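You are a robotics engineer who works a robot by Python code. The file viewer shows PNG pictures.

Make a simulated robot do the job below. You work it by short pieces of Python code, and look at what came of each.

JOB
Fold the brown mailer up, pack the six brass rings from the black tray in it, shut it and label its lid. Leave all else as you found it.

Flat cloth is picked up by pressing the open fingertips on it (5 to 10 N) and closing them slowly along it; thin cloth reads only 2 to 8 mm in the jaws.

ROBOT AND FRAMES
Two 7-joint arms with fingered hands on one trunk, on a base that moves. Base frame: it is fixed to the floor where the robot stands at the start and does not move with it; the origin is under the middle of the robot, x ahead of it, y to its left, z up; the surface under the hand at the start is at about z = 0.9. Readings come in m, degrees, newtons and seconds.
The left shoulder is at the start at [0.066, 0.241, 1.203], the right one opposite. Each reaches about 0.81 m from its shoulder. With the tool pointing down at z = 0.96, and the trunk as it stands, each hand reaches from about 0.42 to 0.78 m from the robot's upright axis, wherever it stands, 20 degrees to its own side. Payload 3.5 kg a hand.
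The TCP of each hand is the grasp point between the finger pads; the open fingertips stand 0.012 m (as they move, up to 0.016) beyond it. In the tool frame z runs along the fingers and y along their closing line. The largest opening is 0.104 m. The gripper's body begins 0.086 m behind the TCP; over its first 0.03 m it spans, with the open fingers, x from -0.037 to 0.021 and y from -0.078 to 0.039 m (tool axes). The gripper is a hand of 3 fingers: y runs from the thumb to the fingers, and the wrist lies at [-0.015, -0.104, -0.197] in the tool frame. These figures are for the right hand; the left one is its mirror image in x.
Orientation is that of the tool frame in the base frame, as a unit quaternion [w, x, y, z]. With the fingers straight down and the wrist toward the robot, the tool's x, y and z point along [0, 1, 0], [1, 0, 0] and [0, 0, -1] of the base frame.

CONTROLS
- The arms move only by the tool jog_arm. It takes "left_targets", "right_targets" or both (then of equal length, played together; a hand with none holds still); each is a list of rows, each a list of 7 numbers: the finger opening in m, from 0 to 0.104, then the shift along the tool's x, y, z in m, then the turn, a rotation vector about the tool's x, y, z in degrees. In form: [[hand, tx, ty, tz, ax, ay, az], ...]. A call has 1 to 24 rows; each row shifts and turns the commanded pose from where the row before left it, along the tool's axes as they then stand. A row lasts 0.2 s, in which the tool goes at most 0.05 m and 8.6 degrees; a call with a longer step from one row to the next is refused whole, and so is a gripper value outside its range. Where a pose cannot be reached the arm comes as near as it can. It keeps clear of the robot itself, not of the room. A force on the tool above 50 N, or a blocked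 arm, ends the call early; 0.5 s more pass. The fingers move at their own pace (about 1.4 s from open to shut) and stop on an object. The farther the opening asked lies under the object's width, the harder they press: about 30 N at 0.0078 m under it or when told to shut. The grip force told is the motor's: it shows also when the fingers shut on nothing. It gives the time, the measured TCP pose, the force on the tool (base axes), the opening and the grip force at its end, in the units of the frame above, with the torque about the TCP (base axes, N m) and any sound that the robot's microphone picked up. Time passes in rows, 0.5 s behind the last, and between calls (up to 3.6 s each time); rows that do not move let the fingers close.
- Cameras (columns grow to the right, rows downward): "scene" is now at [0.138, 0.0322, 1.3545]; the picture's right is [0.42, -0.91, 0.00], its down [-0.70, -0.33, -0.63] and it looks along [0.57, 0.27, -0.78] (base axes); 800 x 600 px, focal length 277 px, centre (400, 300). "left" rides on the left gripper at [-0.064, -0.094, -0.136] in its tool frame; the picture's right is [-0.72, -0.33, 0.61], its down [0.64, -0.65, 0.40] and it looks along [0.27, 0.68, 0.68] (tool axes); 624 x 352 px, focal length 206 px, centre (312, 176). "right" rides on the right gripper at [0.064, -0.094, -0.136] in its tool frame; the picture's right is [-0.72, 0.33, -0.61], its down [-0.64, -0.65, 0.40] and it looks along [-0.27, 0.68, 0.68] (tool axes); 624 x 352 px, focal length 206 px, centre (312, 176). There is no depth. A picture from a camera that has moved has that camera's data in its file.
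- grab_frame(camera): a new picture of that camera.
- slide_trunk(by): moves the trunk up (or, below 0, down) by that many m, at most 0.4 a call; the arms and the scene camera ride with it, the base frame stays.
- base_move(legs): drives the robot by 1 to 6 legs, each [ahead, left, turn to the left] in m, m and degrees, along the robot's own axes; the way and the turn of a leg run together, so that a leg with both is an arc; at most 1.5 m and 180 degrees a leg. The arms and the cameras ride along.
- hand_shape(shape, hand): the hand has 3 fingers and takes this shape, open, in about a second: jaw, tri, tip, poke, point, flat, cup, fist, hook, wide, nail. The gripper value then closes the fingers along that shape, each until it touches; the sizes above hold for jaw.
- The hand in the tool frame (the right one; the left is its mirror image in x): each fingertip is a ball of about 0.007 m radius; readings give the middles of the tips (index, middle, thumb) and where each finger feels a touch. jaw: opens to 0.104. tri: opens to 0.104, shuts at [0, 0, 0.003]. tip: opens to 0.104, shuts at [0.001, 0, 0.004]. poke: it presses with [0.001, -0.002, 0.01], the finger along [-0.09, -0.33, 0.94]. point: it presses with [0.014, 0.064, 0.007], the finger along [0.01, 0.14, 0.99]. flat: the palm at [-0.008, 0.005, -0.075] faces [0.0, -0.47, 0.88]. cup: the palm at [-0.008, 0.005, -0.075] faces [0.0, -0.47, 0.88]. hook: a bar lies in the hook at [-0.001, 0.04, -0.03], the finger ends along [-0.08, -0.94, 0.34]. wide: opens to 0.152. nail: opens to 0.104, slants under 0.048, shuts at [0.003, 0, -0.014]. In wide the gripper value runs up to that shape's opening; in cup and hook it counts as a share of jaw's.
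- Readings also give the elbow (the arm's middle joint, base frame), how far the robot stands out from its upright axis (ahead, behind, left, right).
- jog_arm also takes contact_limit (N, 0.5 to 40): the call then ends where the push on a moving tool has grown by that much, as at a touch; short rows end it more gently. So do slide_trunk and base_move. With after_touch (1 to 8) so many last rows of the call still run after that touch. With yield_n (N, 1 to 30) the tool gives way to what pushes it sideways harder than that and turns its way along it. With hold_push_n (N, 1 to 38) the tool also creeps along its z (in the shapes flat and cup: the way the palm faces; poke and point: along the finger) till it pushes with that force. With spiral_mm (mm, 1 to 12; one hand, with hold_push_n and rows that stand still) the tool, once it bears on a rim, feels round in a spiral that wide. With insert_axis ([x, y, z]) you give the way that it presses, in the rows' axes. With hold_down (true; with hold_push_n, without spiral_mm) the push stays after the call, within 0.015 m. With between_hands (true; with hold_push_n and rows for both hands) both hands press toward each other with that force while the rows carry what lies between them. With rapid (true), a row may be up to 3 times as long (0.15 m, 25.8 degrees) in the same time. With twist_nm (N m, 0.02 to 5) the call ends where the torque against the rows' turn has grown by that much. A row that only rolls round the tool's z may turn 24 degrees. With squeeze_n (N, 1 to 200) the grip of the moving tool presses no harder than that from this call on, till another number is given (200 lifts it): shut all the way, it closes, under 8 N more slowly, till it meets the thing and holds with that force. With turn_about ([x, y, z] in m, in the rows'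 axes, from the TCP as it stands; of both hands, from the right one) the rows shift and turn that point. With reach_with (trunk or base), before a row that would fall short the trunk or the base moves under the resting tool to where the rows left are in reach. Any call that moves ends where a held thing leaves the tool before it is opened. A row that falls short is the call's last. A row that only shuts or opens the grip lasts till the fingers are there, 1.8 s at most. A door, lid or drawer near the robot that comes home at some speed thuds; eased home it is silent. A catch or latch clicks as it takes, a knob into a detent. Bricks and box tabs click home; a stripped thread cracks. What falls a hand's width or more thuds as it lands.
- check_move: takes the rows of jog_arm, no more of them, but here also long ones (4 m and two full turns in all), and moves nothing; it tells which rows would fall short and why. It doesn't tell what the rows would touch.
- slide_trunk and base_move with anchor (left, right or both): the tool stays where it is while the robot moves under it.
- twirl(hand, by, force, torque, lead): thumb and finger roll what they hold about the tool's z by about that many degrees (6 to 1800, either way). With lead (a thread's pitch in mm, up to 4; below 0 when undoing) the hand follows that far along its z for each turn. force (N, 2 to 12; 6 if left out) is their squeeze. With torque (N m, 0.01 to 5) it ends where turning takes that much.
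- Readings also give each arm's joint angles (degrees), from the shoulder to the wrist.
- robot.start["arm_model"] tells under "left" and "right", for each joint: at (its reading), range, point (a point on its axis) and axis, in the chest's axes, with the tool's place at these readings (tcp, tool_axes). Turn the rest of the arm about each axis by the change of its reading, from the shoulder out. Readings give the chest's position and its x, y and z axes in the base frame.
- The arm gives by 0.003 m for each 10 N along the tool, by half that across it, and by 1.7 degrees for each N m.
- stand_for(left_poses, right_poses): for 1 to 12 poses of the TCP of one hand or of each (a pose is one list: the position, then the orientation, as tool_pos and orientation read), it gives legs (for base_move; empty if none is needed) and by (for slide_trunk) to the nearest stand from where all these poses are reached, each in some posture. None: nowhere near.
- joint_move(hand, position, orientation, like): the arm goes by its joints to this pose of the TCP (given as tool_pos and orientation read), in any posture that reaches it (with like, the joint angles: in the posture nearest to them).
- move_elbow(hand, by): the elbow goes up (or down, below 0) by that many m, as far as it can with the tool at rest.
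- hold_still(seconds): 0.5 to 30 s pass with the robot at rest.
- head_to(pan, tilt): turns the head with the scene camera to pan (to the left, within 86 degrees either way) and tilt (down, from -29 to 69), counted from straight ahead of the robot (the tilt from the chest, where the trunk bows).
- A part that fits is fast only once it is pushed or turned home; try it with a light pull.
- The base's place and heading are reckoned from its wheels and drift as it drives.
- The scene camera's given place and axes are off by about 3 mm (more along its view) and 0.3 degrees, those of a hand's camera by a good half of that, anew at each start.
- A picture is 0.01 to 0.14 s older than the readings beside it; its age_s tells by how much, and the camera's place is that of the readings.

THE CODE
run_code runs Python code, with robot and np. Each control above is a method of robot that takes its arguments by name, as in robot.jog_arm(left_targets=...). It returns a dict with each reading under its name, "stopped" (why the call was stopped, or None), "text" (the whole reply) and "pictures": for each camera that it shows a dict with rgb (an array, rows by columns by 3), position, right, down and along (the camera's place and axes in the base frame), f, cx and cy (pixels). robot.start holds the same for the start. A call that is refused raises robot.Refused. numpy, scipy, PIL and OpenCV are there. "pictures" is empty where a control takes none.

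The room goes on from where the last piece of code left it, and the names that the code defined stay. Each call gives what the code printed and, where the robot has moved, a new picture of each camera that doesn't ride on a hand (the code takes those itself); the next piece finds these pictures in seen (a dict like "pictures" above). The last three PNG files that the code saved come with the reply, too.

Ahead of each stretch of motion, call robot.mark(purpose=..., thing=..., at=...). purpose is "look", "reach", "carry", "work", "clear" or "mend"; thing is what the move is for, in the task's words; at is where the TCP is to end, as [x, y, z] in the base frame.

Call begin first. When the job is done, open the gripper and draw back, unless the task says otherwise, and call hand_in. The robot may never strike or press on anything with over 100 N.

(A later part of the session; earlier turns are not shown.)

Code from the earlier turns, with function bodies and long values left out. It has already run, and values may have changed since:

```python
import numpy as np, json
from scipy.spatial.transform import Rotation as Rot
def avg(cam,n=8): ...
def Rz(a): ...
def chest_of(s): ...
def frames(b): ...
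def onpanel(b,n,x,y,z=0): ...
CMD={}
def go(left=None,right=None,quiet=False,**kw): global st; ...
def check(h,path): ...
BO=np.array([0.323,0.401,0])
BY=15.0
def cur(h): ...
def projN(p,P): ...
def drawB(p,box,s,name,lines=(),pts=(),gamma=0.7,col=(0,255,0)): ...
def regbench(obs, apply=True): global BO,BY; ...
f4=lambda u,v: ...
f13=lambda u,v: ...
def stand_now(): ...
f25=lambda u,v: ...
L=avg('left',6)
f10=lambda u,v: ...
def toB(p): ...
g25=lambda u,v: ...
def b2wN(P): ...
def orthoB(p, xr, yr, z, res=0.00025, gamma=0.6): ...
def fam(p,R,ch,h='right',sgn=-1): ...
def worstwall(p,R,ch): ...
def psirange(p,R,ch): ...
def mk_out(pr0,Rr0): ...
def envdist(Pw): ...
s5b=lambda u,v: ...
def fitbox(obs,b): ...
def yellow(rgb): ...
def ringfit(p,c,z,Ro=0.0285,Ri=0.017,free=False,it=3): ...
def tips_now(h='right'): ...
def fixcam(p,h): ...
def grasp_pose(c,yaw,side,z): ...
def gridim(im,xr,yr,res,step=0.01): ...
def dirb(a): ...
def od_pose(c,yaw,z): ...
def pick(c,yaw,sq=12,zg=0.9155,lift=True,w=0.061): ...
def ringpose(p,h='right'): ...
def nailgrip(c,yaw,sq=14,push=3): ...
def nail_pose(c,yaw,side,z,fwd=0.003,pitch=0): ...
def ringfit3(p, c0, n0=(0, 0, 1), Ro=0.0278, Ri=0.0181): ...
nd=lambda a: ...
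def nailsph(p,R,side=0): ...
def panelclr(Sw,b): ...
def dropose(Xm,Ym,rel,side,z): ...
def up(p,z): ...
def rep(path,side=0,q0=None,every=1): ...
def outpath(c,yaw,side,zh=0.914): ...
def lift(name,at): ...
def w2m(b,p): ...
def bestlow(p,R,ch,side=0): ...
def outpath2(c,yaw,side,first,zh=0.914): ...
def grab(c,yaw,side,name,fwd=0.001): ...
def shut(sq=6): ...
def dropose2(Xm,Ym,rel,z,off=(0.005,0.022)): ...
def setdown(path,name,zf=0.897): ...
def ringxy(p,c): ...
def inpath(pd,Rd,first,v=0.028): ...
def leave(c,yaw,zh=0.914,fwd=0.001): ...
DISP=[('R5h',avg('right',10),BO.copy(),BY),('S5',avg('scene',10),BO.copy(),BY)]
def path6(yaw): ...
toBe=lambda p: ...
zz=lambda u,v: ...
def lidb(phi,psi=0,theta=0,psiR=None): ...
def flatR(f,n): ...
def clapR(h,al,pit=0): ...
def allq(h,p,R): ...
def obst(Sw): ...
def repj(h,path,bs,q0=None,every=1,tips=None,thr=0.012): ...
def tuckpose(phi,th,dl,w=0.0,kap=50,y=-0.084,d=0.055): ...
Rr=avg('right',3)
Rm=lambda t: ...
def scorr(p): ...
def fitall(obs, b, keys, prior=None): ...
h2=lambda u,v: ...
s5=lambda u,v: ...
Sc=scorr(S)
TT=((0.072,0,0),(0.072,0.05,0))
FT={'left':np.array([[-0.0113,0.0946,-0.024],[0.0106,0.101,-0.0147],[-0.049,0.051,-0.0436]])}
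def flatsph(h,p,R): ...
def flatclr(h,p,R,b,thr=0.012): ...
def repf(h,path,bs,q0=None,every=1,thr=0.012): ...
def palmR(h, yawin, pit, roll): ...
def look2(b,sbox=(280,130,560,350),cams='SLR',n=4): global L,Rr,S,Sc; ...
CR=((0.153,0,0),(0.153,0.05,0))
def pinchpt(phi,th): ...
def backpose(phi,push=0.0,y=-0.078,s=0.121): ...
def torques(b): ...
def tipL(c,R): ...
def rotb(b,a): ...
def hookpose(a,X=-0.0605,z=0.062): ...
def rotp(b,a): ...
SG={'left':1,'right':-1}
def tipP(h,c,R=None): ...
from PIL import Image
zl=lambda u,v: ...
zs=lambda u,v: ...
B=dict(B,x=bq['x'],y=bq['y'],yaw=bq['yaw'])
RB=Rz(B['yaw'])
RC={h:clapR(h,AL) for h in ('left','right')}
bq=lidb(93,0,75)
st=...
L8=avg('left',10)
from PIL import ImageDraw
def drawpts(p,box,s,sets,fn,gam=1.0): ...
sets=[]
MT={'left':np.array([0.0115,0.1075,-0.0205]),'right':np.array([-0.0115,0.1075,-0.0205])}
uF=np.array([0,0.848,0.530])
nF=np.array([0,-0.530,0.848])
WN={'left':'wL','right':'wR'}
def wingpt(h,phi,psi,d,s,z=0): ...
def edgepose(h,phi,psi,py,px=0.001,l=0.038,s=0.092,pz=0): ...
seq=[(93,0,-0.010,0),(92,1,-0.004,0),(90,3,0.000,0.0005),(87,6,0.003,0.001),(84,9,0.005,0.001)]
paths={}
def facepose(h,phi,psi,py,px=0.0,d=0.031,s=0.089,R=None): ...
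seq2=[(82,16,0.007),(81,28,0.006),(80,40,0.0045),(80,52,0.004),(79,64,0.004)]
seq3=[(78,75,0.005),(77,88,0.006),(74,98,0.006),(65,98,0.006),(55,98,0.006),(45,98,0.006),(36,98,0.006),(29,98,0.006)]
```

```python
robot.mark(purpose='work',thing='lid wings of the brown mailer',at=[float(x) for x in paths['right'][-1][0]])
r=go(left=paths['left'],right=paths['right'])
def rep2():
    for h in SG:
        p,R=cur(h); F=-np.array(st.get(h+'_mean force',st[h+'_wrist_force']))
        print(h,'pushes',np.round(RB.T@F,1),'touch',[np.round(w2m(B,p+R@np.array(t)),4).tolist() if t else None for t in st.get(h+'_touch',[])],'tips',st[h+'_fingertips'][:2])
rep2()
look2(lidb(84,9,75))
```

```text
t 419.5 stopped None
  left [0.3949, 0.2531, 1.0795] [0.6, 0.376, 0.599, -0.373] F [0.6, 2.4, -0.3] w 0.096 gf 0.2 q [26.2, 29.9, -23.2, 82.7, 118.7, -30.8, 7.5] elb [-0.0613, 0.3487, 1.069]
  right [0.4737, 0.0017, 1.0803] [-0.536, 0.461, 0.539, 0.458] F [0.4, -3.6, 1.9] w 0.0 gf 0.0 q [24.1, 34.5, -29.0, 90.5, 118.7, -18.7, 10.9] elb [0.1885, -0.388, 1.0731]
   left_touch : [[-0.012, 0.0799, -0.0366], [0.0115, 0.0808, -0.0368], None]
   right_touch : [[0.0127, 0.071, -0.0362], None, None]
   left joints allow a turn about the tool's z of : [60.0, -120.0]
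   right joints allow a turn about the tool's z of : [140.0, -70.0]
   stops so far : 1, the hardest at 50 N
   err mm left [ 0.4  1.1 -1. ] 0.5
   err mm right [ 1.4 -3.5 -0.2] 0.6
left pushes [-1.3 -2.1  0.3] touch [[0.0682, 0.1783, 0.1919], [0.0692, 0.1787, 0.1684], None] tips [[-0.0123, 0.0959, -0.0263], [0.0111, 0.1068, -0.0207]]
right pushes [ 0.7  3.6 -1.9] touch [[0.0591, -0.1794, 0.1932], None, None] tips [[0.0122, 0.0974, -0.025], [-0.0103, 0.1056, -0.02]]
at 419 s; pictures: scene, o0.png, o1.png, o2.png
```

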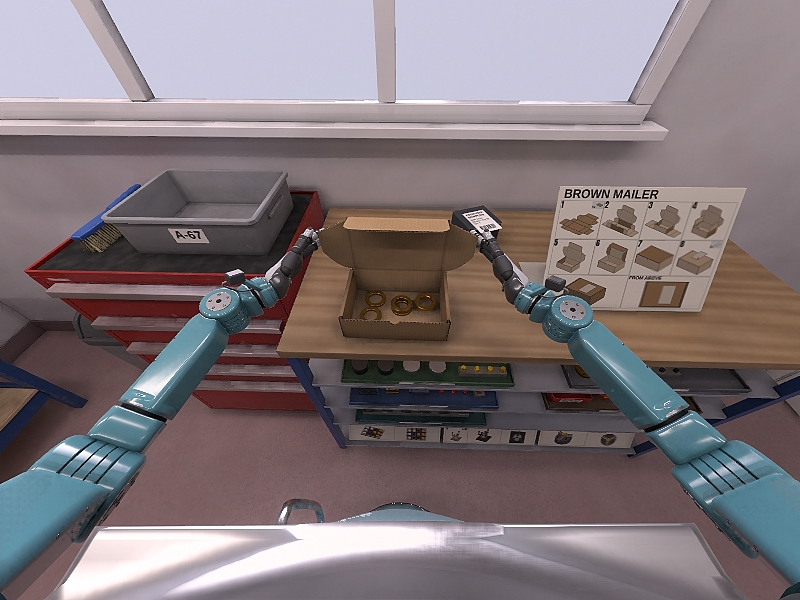

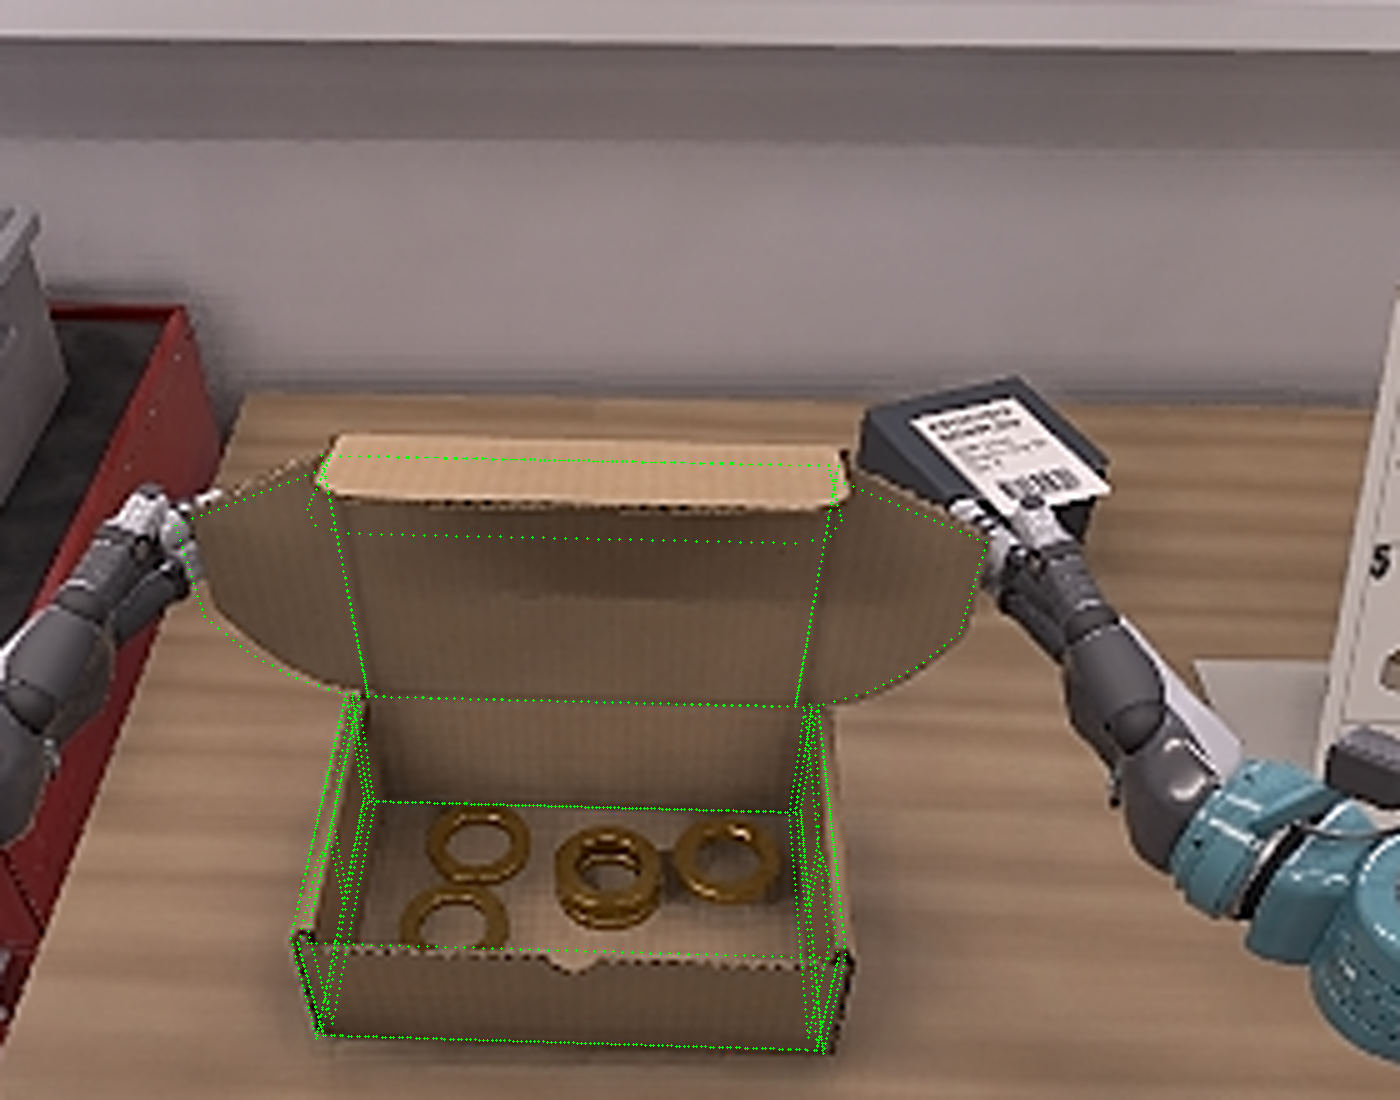

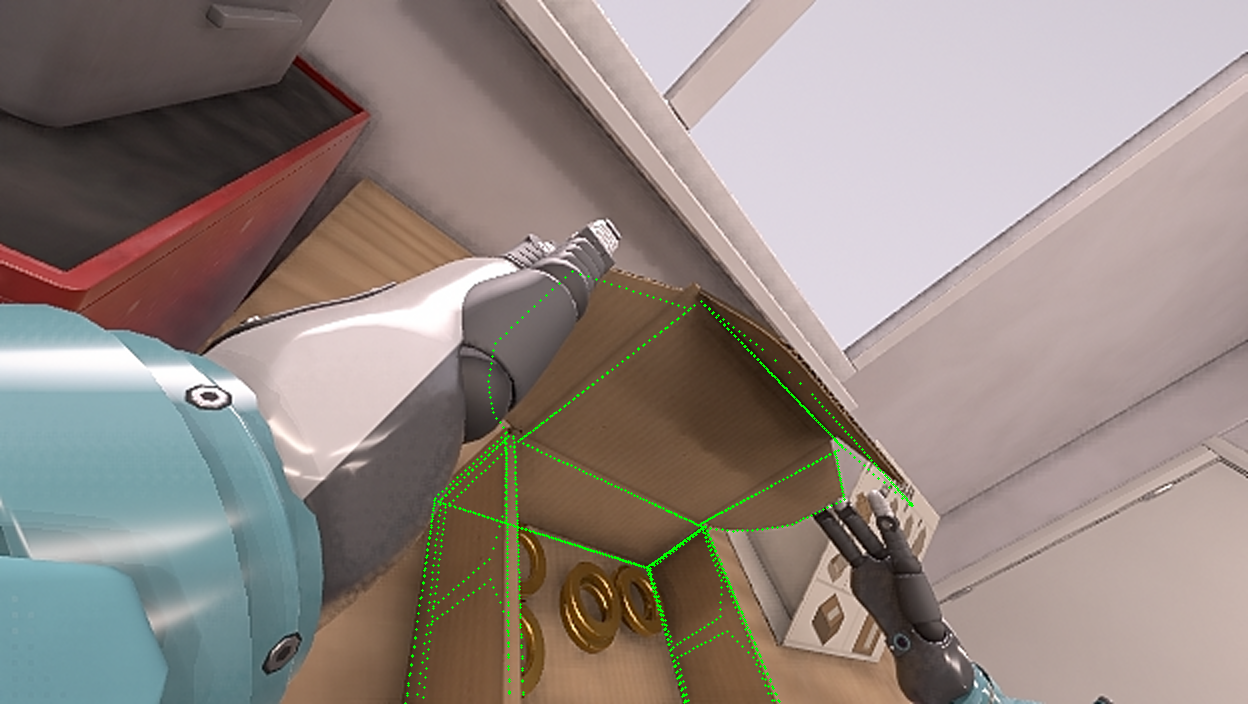

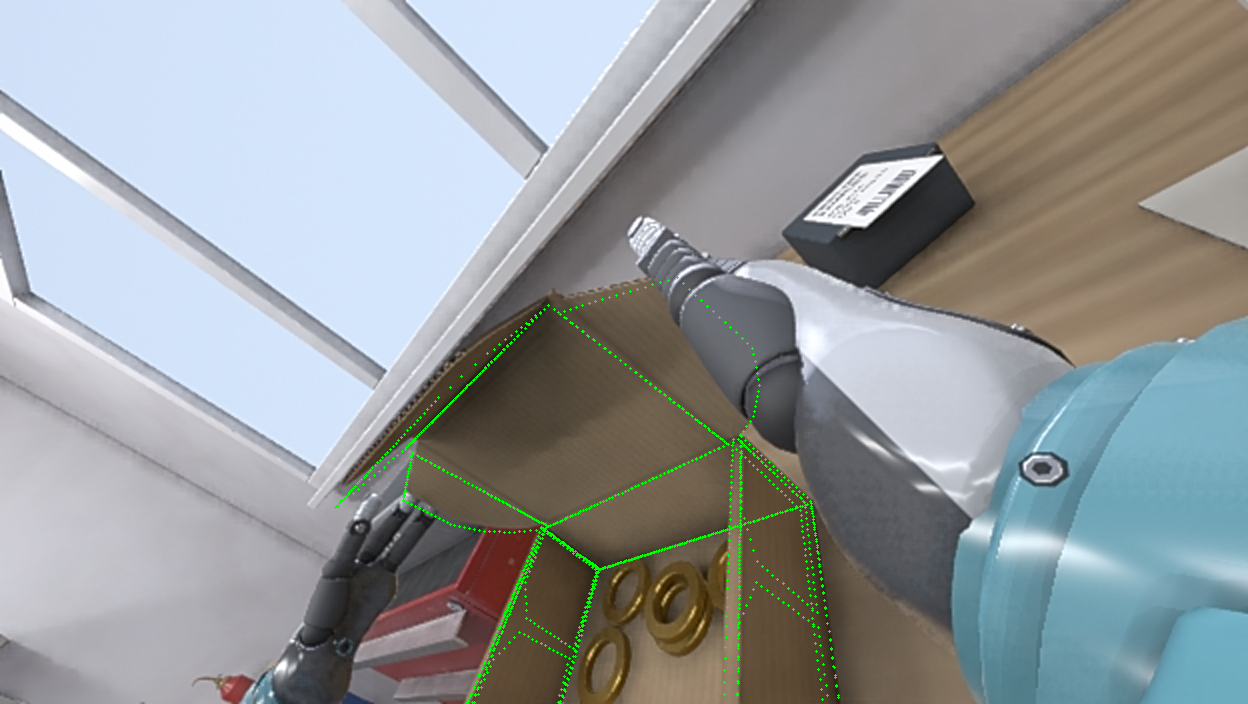

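```python
def touchobs():
    out={}
    for h in SG:
        p,R=cur(h); out[h]=[p+R@np.array(t) for t in st.get(h+'_touch',[]) if t]
    return out
obs=[(Sc,s5(835,1053),'m',(-0.0794,-0.1229,0)),(Sc,s5(853,956),'m',(-0.0794,-0.1229,0.081)),(Sc,s5(320,1033),'m',(-0.0794,0.1229,0)),(Sc,s5(297,934),'m',(-0.0794,0.1229,0.081)),
 (Sc,s5(188,508),'wL',(0.069,-0.122,0)),(Sc,s5(988,540),'wR',(0.069,0.122,0)),
 (Sc,s5(450,501),'tuck',TT),(Sc,s5(740,509),'tuck',TT),(Sc,s5(400,439),'lid',CR),(Sc,s5(780,450),'lid',CR),
 (L,h2(696,287),'lid',(0.153,0.11,0)),(Rr,h2(553,292),'lid',(0.153,-0.11,0))]
bq=fitall(obs,lidb(88,7,75),['x','y','yaw','lid','wL','wR'])
F_=frames(bq)
for h,ts in touchobs().items():
    for t in ts: print(h,np.round((np.linalg.inv(F_[WN[h]])@[*t,1])[:3],4))
```

```text
res [-1.3  0.4 -0.1 -0.9 -0.5  0.7 -1.2 -0.3 -0.4 -0.1 -0.  -0.   0.1 -0.
 -0.  -0.4 -0.1  2.2  2.3 -0.2]
shift [ 0.8 -1.9] dyaw -0.39 phi 88.3 {'wL': 8.8, 'wR': 16.2}
left [ 0.0714 -0.1137 -0.0008]
left [ 0.0717 -0.0902 -0.0011]
right [ 0.0692  0.1152 -0.0025]
at 419 s; pictures: none, as the robot has not moved
```

```python
B=dict(B,x=bq['x'],y=bq['y'],yaw=bq['yaw']); RB=Rz(B['yaw']); ch=chest_of(st)
CT={'left':np.array([0.0115,0.0803,-0.0367]),'right':np.array([-0.0115,0.071,-0.0362])}
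psi0={'left':8.8,'right':16.2}; off0={}
for h in SG:
    p,R=CMD[h]; c=p+R@CT[h]; off0[h]=RB.T@(c-wingpt(h,88.3,psi0[h],0.069,0.091,-0.0014)); print(h,np.round(off0[h],4))
def edge2(h,phi,psi,al,off):
    R=clapR(h,al); c=wingpt(h,phi,psi,0.069,0.091,-0.0014)+RB@off
    return (c-R@CT[h],R,0.104)
seqL=[(87,15,20),(86,22,21),(85.5,30,22.5),(85,38,24),(84.5,46,25.5),(84,54,27)]
seqR=[(87,19,20),(86,24,21),(85.5,31,22.5),(85,38,24),(84.5,46,25.5),(84,54,27)]
tgt={'left':np.array([-0.001,-0.002,0]),'right':np.array([-0.001,0.003,0])}
paths={}
for h,sq in (('left',seqL),('right',seqR)):
    paths[h]=[edge2(h,*a,off0[h]+(tgt[h]-off0[h])*min(1,(i+1)/3)) for i,a in enumerate(sq)]
    repf(h,paths[h],[lidb(a[0],a[1],75) for a in sq])
robot.mark(purpose='work',thing='lid wings of the brown mailer',at=[float(x) for x in paths['right'][-1][0]])
r=go(left=paths['left'],right=paths['right']); rep2()
look2(lidb(84,54,75))
```

```text
left [-0.0015  0.001  -0.0002]
right [0.0004 0.0037 0.0001]
0 [0.081 0.158 0.169] [25, 31, -23, 85, 119, -31, 8] 45 ['fing-wL:-9'] chest 0.114
1 [0.071 0.154 0.168] [23, 31, -23, 87, 118, -31, 8] 45 ['fing-wL:-9'] chest 0.12
2 [0.061 0.149 0.167] [22, 31, -22, 88, 118, -33, 8] 45 ['fing-wL:-8'] chest 0.125
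3 [0.052 0.143 0.166] [21, 32, -21, 89, 118, -34, 8] 45 ['fing-wL:-8'] chest 0.129
4 [0.043 0.136 0.165] [20, 32, -21, 90, 118, -35, 8] 45 ['fing-wL:-9'] chest 0.132
5 [0.036 0.128 0.164] [19, 32, -21, 91, 118, -36, 8] 45 ['fing-wL:-8'] chest 0.134
0 [ 0.087 -0.155  0.169] [23, 34, -30, 91, 120, -17, 10] 44 ['fing-wR:-8'] bench 0.135
1 [ 0.079 -0.153  0.168] [22, 35, -29, 93, 120, -18, 10] 44 ['fing-wR:-8'] bench 0.135
2 [ 0.069 -0.148  0.167] [21, 35, -28, 94, 120, -20, 9] 43 ['fing-wR:-8'] bench 0.136
3 [ 0.061 -0.143  0.166] [20, 35, -28, 94, 121, -21, 9] 43 ['fing-wR:-9'] bench 0.136
4 [ 0.052 -0.136  0.165] [19, 35, -28, 95, 121, -22, 8] 43 ['fing-wR:-10'] bench 0.136
5 [ 0.045 -0.128  0.164] [19, 35, -28, 96, 121, -23, 8] 42 ['fing-wR:-10'] bench 0.136
t 421.2 stopped None
  left [0.3459, 0.2184, 1.0744] [0.575, 0.413, 0.575, -0.409] F [-1.0, 2.4, 0.6] w 0.096 gf 0.1 q [19.4, 32.8, -22.3, 91.4, 119.8, -34.6, 7.2] elb [-0.097, 0.3521, 1.0615]
  right [0.4215, 0.0028, 1.0763] [-0.562, 0.431, 0.564, 0.424] F [1.3, -1.6, -0.9] w 0.0 gf 0.0 q [18.9, 36.0, -28.1, 96.7, 119.4, -22.6, 9.9] elb [0.1655, -0.4036, 1.0688]
   left_touch : [[-0.0111, 0.093, -0.0201], [0.0111, 0.1016, -0.015], None]
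   right_touch : [[0.0114, 0.0768, -0.0306], [-0.0121, 0.1019, -0.0141], None]
   left joints allow a turn about the tool's z of : [80.0, -150.0]
   right joints allow a turn about the tool's z of : [160.0, -90.0]
   stops so far : 1, the hardest at 50 N
   err mm left [ 0.4  2.2 -0.3] 0.7
   err mm right [ 1.7 -3.4  1.6] 0.7
left pushes [ 0.2 -2.6 -0.6] touch [[0.0283, 0.1364, 0.186], [0.0371, 0.1316, 0.1638], None] tips [[-0.011, 0.0965, -0.0242], [0.0115, 0.1061, -0.0207]]
right pushes [-0.8  1.9  0.9] touch [[0.0208, -0.1474, 0.1875], [0.0462, -0.1318, 0.1637], None] tips [[0.011, 0.0958, -0.0237], [-0.0111, 0.105, -0.0181]]
at 421 s; pictures: scene, o0.png, o1.png, o2.png
```

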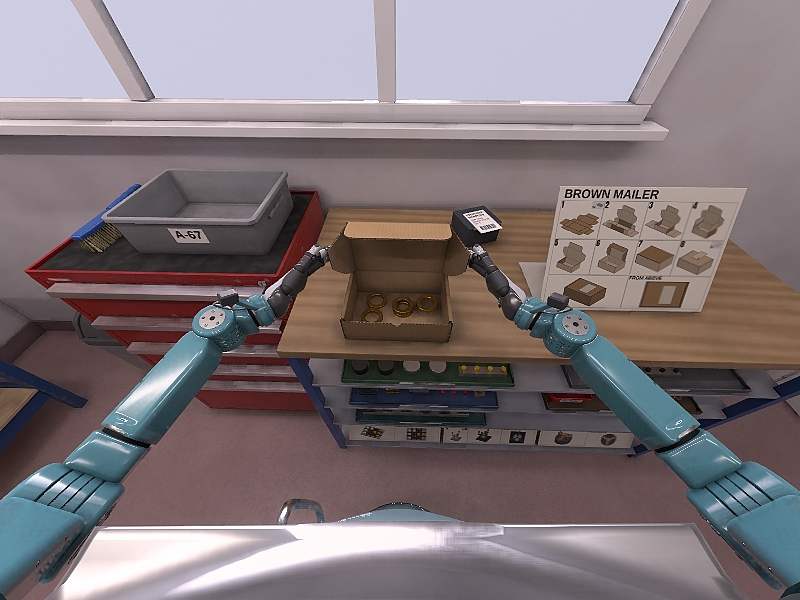

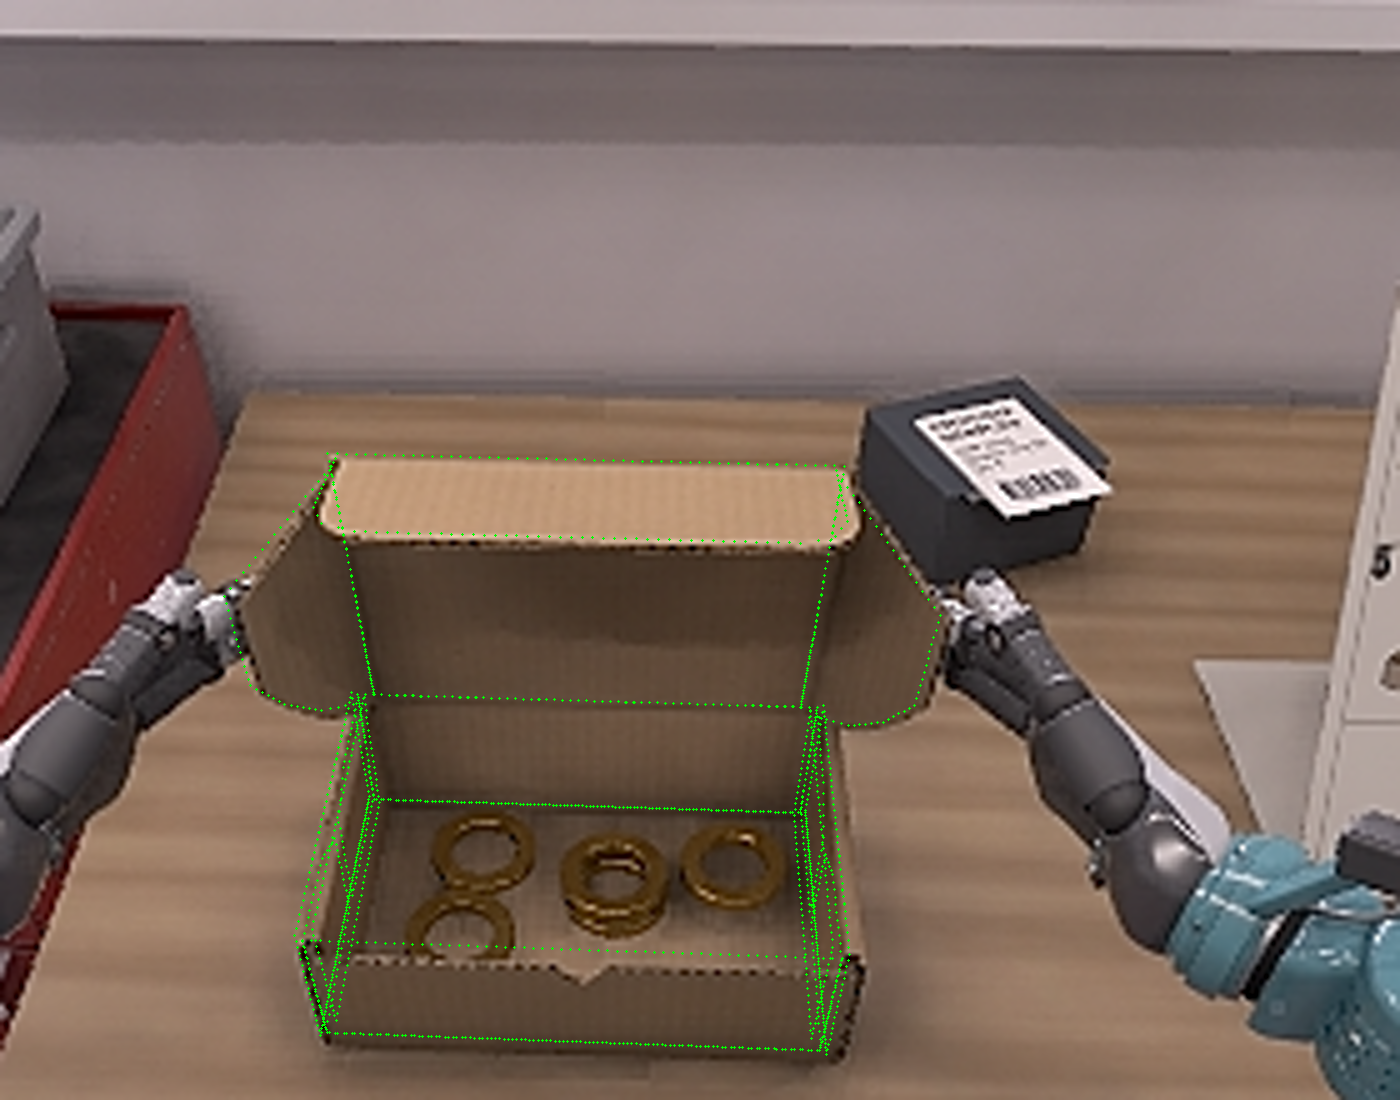

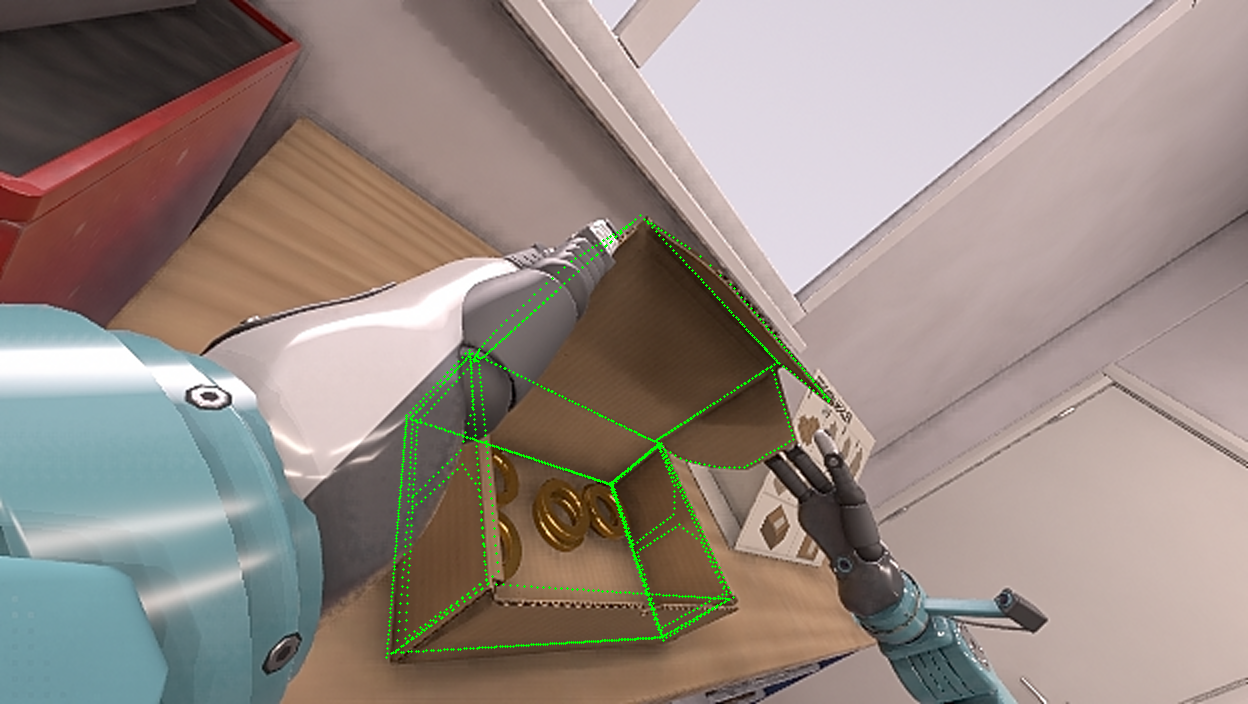

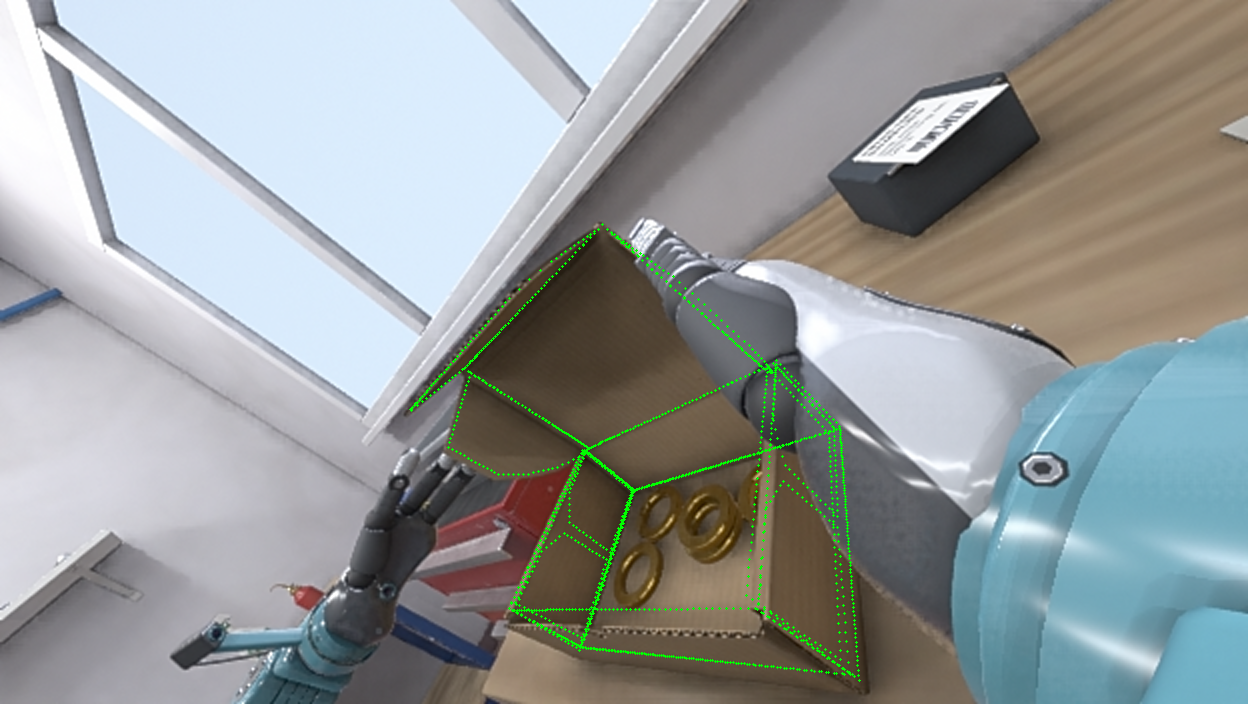

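```python
DISP.append(('Rclap2',avg('right',12),BO.copy(),BY)); DISP.append(('Sclap2',avg('scene',12),BO.copy(),BY))
st=robot.hold_still(seconds=1.0); rep2(); print(st['left_mean force'],st['right_mean force'])
FB=((-0.0794,0,0),(-0.0794,0.1,0)); FTOP=((0.076,0,0),(0.076,0.1,0))
obs=[(Sc,s5(843,1062),'m',(-0.0794,-0.1229,0)),(Sc,s5(866,963),'m',(-0.0794,-0.1229,0.081)),(Sc,s5(326,1043),'m',(-0.0794,0.1229,0)),(Sc,s5(302,943),'m',(-0.0794,0.1229,0.081)),
 (Sc,s5(238,603),'wL',(0.069,-0.122,0)),(Sc,s5(944,622),'wR',(0.069,0.122,0)),
 (Sc,s5(450,544),'tuck',TT),(Sc,s5(740,548),'tuck',TT),(Sc,s5(400,460),'lid',CR),(Sc,s5(780,468),'lid',CR),(Sc,s5(450,962),'front',FTOP),(Sc,s5(750,973),'front',FTOP),
 (L,h2(797,447),'wR',(0.069,0.122,0)),(L,h2(738,603),'m',(-0.0794,-0.1229,0.081)),(L,h2(390,662),'m',(-0.0794,0.1229,0)),(L,h2(560,607),'front',FTOP),(L,h2(560,653),'m',FB),
 (Rr,h2(449,450),'wL',(0.069,-0.122,0)),(Rr,h2(868,694),'m',(-0.0794,-0.1229,0)),(Rr,h2(700,635),'front',FTOP),(Rr,h2(700,673),'m',FB)]
bq=fitall(obs,lidb(84,55,75),['x','y','yaw','lid','wL','wR','front'])
F_=frames(bq)
for h,ts in touchobs().items():
    for t in ts: print(h,np.round((np.linalg.inv(F_[WN[h]])@[*t,1])[:3],4))
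```

```text
left pushes [-0.8 -2.6 -0.1] touch [[0.0269, 0.1347, 0.1844], [0.0369, 0.1312, 0.163], None] tips [[-0.011, 0.0947, -0.0231], [0.011, 0.1055, -0.0192]]
right pushes [-0.9  2.6  0.3] touch [[0.022, -0.1433, 0.1871], None, None] tips [[0.0119, 0.0945, -0.0227], [-0.0115, 0.1065, -0.0191]]
[-0.02, 2.71, 0.13] [1.66, -2.2, -0.31]
res [-1.2  0.4 -0.8 -0.4 -0.3 -0.4 -0.8 -1.1  0.1  0.1  0.3  1.1 -0.8  0.2
 -0.   0.6 -0.2 -0.5  0.8 -0.3  0.8 -0.4 -0.6  0.7 -0.2 -0.1 -0.4 -0.4
  2.  -0.1  0.5 -1.2]
shift [-3.7 -4.2] dyaw -0.56 phi 83.9 {'wL': 56.8, 'wR': 57.0, 'front': 83.4}
left [ 0.0486 -0.1107 -0.0031]
left [ 0.0403 -0.0884 -0.0045]
right [ 0.05    0.1136 -0.002 ]
at 422 s; pictures: scene
```

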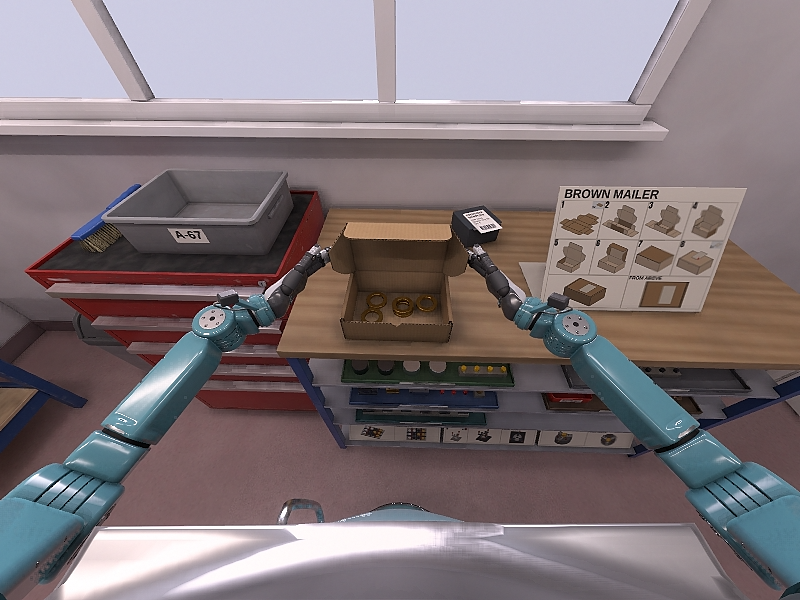

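```python
B=dict(B,x=bq['x'],y=bq['y'],yaw=bq['yaw'],front=bq['front']); RB=Rz(B['yaw']); ch=chest_of(st)
Rk={h:CMD[h][1] for h in SG}
MTc={'left':np.array([0.0112,0.1062,-0.020]),'right':np.array([-0.0112,0.1062,-0.020])}
ds={}
for h in SG:
    p,R=cur(h); w_=(np.linalg.inv(F_[WN[h]])@[*(p+R@MTc[h]),1])[:3]; ds[h]=(w_[0],abs(w_[1])); print(h,np.round(w_,4),'cmd-act',np.round(RB.T@(CMD[h][0]-p),4))
def face2(h,phi,psi,d,s,off):
    c=wingpt(h,phi,psi,d,s,-0.0095)+RB@(np.array(off)*[1,SG[h],1])
    return (c-Rk[h]@MTc[h],Rk[h],0.104)
sq=[(83,63),(82,70),(81,77),(80,84),(79,90),(77,95)]
paths={}
for h in SG:
    paths[h]=[face2(h,ph,ps,ds[h][0]-0.007*np.radians(ps-57),ds[h][1],[-0.001,-0.003,-0.001]) for ph,ps in sq]
    print(np.round(w2m(B,CMD[h][0]+CMD[h][1]@FT[h][1]),3))
    repf(h,paths[h],[lidb(a[0],a[1],75) for a in sq])
```

```text
left [ 0.0403 -0.0875 -0.0116] cmd-act [-0.0004 -0.0026  0.0011]
right [ 0.0253  0.0884 -0.0106] cmd-act [-0.0001  0.0038 -0.0015]
[0.038 0.133 0.164]
0 [0.032 0.128 0.161] [18, 31, -21, 92, 118, -35, 8] 45 ['fing-wL:-8'] bench 0.135
1 [0.029 0.124 0.16 ] [18, 31, -22, 93, 118, -35, 8] 46 ['fing-wL:-8'] bench 0.135
2 [0.026 0.119 0.159] [17, 31, -22, 94, 117, -34, 8] 46 ['fing-wL:-9'] bench 0.135
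3 [0.023 0.115 0.158] [17, 31, -23, 94, 117, -33, 8] 47 ['fing-wL:-8'] bench 0.135
4 [0.021 0.111 0.157] [17, 31, -23, 95, 116, -33, 8] 47 ['fing-wL:-8'] bench 0.135
5 [0.019 0.108 0.155] [16, 31, -23, 95, 116, -32, 8] 47 ['fing-wL:-7'] bench 0.134
[ 0.05  -0.123  0.164]
0 [ 0.045 -0.121  0.164] [18, 35, -28, 97, 120, -23, 8] 43 ['fing-wR:-8'] bench 0.137
1 [ 0.042 -0.119  0.163] [18, 35, -28, 98, 120, -22, 8] 44 ['fing-wR:-8'] bench 0.137
2 [ 0.04  -0.116  0.162] [17, 35, -29, 98, 120, -22, 9] 44 ['fing-wR:-9'] bench 0.137
3 [ 0.038 -0.113  0.161] [17, 35, -29, 99, 119, -21, 9] 44 ['fing-wR:-8'] bench 0.138
4 [ 0.036 -0.111  0.161] [17, 35, -29, 99, 119, -21, 9] 45 ['fing-wR:-8'] bench 0.138
5 [ 0.033 -0.109  0.159] [17, 35, -29, 99, 119, -20, 9] 44 ['fing-wR:-7'] bench 0.138
at 422 s; pictures: none, as the robot has not moved
```

```python
IT=np.array([0.0119,0.0955,-0.0235])
p,R=cur('right'); w_=(np.linalg.inv(F_['wR'])@[*(p+R@IT),1])[:3]; print(np.round(w_,4)); dsI=(w_[0],w_[1])
def face3(h,phi,psi,d,s,off,R,tip):
    c=wingpt(h,phi,psi,d,s,-0.0095)+RB@(np.array(off)*[1,SG[h],1])
    return (c-R@tip,R,0.104)
fR=Rk['right']@np.array([0,0.882,0.471])
def rollR(rho): return Rot.from_rotvec(fR*np.radians(-rho)).as_matrix()@Rk['right']
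print(np.round(RB.T@rollR(26)@np.array([0,-0.471,0.882]),2))
rhos=[5,10,15,19,23,26]
paths['right']=[face3('right',ph,ps,dsI[0]-0.007*np.radians(ps-57),dsI[1],[-0.001,-0.0035,-0.001],rollR(rho),IT) for (ph,ps),rho in zip(sq,rhos)]
paths['left']=[face2('left',ph,ps,ds['left'][0]-0.007*np.radians(ps-57),ds['left'][1],[-0.001,-0.002,-0.001]) for ph,ps in sq]
repf('right',paths['right'],[lidb(a[0],a[1],75) for a in sq],thr=0.02)
for (ph,ps),x in zip(sq,paths['right']):
    Fi=np.linalg.inv(frames(lidb(ph,ps,75))['wR']); print([np.round((Fi@[*(x[0]+x[1]@t),1])[:3],4).tolist() for t in (IT,MTc['right'],np.array([0.0477,0.052,-0.046]))])
print(st['right_fingertips'])
drag=[(70,95),(62,95),(54,95),(46,95),(38,95),(31,95)]
dR=[face3('right',ph,ps,dsI[0]-0.0046,dsI[1],[-0.001,-0.0035,-0.001],rollR(26),IT) for ph,ps in drag]
repf('right',paths['right']+dR,[lidb(a[0],a[1],75) for a in sq+drag],thr=0.02); check('right',paths['right']+dR)
```

```text
[ 0.0339  0.1125 -0.0088]
[-0.42  0.8  -0.44]
0 [ 0.046 -0.123  0.163] [20, 38, -30, 97, 118, -21, 8] 45 ['fing-lid:17', 'fing-wR:-7'] bench 0.141
1 [ 0.044 -0.121  0.162] [21, 40, -33, 99, 114, -19, 9] 45 ['fing-lid:18', 'fing-wR:-6'] bench 0.147
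2 [ 0.041 -0.119  0.161] [22, 42, -36, 100, 109, -16, 11] 43 ['fing-lid:18', 'fing-wR:-5'] bench 0.152
3 [ 0.039 -0.117  0.16 ] [24, 44, -40, 102, 103, -14, 15] 42 ['fing-lid:18', 'fing-wR:-4'] bench 0.156
4 [ 0.038 -0.115  0.16 ] [27, 46, -44, 103, 95, -12, 21] 41 ['fing-lid:18', 'fing-wR:-3'] bench 0.16
5 [ 0.035 -0.114  0.158] [26, 46, -44, 104, 86, -12, 28] 40 ['fing-lid:18', 'fing-wR:-3', 'thumb-tuck:18'] bench 0.163
[[0.0325, 0.1117, -0.0059], [0.024, 0.0876, -0.0084], [0.0774, 0.1525, -0.0047]]
[[0.0322, 0.1117, -0.0058], [0.0234, 0.0877, -0.0091], [0.0766, 0.153, -0.0073]]
[[0.0318, 0.1117, -0.0058], [0.0225, 0.0881, -0.0099], [0.0758, 0.1532, -0.0099]]
[[0.0314, 0.1117, -0.0059], [0.0215, 0.0884, -0.0101], [0.0749, 0.1534, -0.0132]]
[[0.031, 0.1117, -0.006], [0.0204, 0.0888, -0.0105], [0.074, 0.1534, -0.0157]]
[[0.0307, 0.1118, -0.0061], [0.0198, 0.0889, -0.0106], [0.0723, 0.1543, -0.018]]
[[0.0119, 0.0945, -0.0227], [-0.0115, 0.1065, -0.0191], [0.041, 0.0561, -0.0474]]
0 [ 0.046 -0.123  0.163] [20, 38, -30, 97, 118, -21, 8] 45 ['fing-lid:17', 'fing-wR:-7'] bench 0.141
1 [ 0.044 -0.121  0.162] [21, 40, -33, 99, 114, -19, 9] 45 ['fing-lid:18', 'fing-wR:-6'] bench 0.147
2 [ 0.041 -0.119  0.161] [22, 42, -36, 100, 109, -16, 11] 43 ['fing-lid:18', 'fing-wR:-5'] bench 0.152
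3 [ 0.039 -0.117  0.16 ] [24, 44, -40, 102, 103, -14, 15] 42 ['fing-lid:18', 'fing-wR:-4'] bench 0.156
4 [ 0.038 -0.115  0.16 ] [27, 46, -44, 103, 95, -12, 21] 41 ['fing-lid:18', 'fing-wR:-3'] bench 0.16
5 [ 0.035 -0.114  0.158] [26, 46, -44, 104, 86, -12, 28] 40 ['fing-lid:18', 'fing-wR:-3', 'thumb-tuck:18'] bench 0.163
6 [ 0.022 -0.114  0.15 ] [23, 46, -43, 105, 84, -11, 28] 38 ['fing-wR:-2', 'thumb-tuck:13'] bench 0.161
7 [ 0.01  -0.114  0.14 ] [20, 46, -42, 106, 85, -10, 25] 37 ['fing-wR:-2', 'thumb-tuck:8'] bench 0.158
8 [-0.001 -0.114  0.128] [18, 46, -42, 107, 89, -9, 20] 37 ['fing-wR:-2', 'thumb-tuck:5'] bench 0.154
9 [-0.011 -0.114  0.115] [13, 44, -38, 106, 94, -10, 11] 37 ['fing-wR:-2', 'thumb-tuck:5'] bench 0.149
10 [-0.018 -0.114  0.101] [10, 42, -35, 105, 99, -12, 2] 38 ['fing-wR:-2', 'thumb-tuck:7', 'fing-oR:13', 'fing-lR:12', 'fing-iR:12'] bench 0.143
11 [-0.023 -0.114  0.087] [7, 39, -33, 103, 103, -14, -5] 40 ['fing-wR:-2', 'thumb-tuck:9', 'fing-oR:-1', 'fing-lR:-1', 'fing-iR:-1'] bench 0.137
check right every row is in reach
right fingertips at the last pose, as now bent (base frame): [[0.438, 0.004, 1.01], [0.454, 0.004, 0.99], [0.398, -0.02, 1.037]]
at 422 s; pictures: scene
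```

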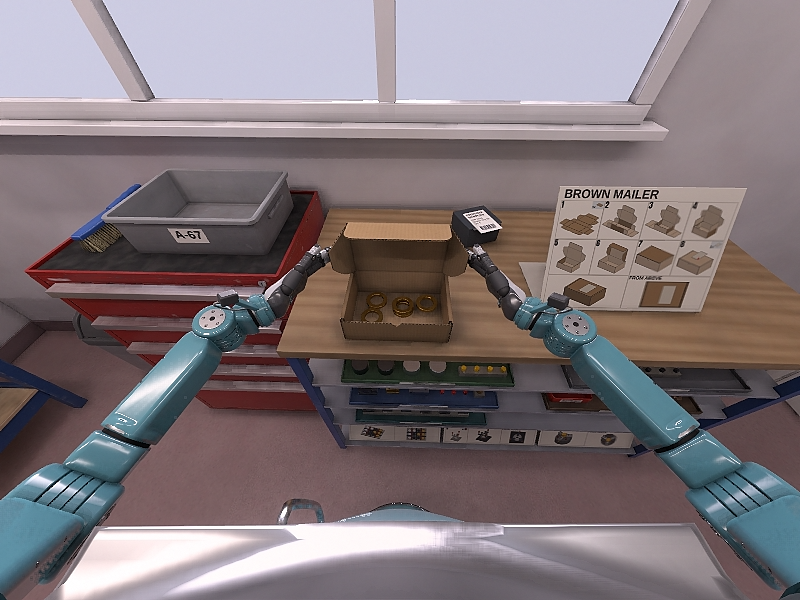

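```python
rhos=[4,8,12,16,19,21]
def faceI(ph,ps,d,s,off,R):
    c=wingpt('right',ph,ps,d,s,-0.0088)+RB@(np.array(off)*[1,-1,1]); return (c-R@IT,R,0.104)
paths['right']=[faceI(ph,ps,dsI[0]-0.007*np.radians(ps-57),dsI[1],[-0.001,-0.0038,-0.001],rollR(rho)) for (ph,ps),rho in zip(sq,rhos)]
paths['left']=[face2('left',ph,ps,ds['left'][0]-0.007*np.radians(ps-57),ds['left'][1],[-0.001,-0.0015,-0.001]) for ph,ps in sq]
robot.mark(purpose='work',thing='lid wings of the brown mailer',at=[float(x) for x in paths['right'][-1][0]])
r=go(left=paths['left']+paths['left'][-1:]*2,right=paths['right']+paths['right'][-1:]*2); rep2()
look2(lidb(77,95,75))
```

```text
t 424.4 stopped None
  left [0.3336, 0.1899, 1.0656] [0.575, 0.414, 0.576, -0.408] F [0.7, 2.9, 0.4] w 0.096 gf 0.1 q [15.7, 32.1, -23.8, 96.1, 117.2, -30.5, 7.6] elb [-0.1052, 0.3453, 1.0523]
  right [0.4024, 0.0088, 1.0454] [-0.427, 0.439, 0.682, 0.401] F [1.6, -3.5, 1.5] w 0.0 gf 0.0 q [26.9, 46.9, -45.7, 103.6, 100.3, -9.0, 18.4] elb [0.1941, -0.437, 1.111]
   left_mean force : [0.17, 3.63, 1.0]
   left_touch : [None, [0.0104, 0.1069, -0.0133], None]
   right_mean force : [1.09, -4.01, 1.33]
   right_touch : [[0.0137, 0.0964, -0.02], [-0.0093, 0.1038, -0.0118], None]
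   left joints allow a turn about the tool's z of : [90.0, -160.0]
   right joints allow a turn about the tool's z of : [0.0, 0.0]
   stops so far : 1, the hardest at 50 N
   err mm left [ 0.1  1.6 -0.1] 0.9
   err mm right [ 1.2 -4.1 -0.4] 0.3
left pushes [-1.2 -3.4 -1. ] touch [None, [0.0249, 0.111, 0.1559], None] tips [[-0.0117, 0.0961, -0.0245], [0.01, 0.1064, -0.0204]]
right pushes [ 0.1  4.2 -1.3] touch [[0.0248, -0.1133, 0.181], [0.0363, -0.1127, 0.1583], None] tips [[0.0116, 0.0969, -0.0249], [-0.0107, 0.1039, -0.0175]]
at 425 s; pictures: scene, o0.png, o1.png, o2.png
```

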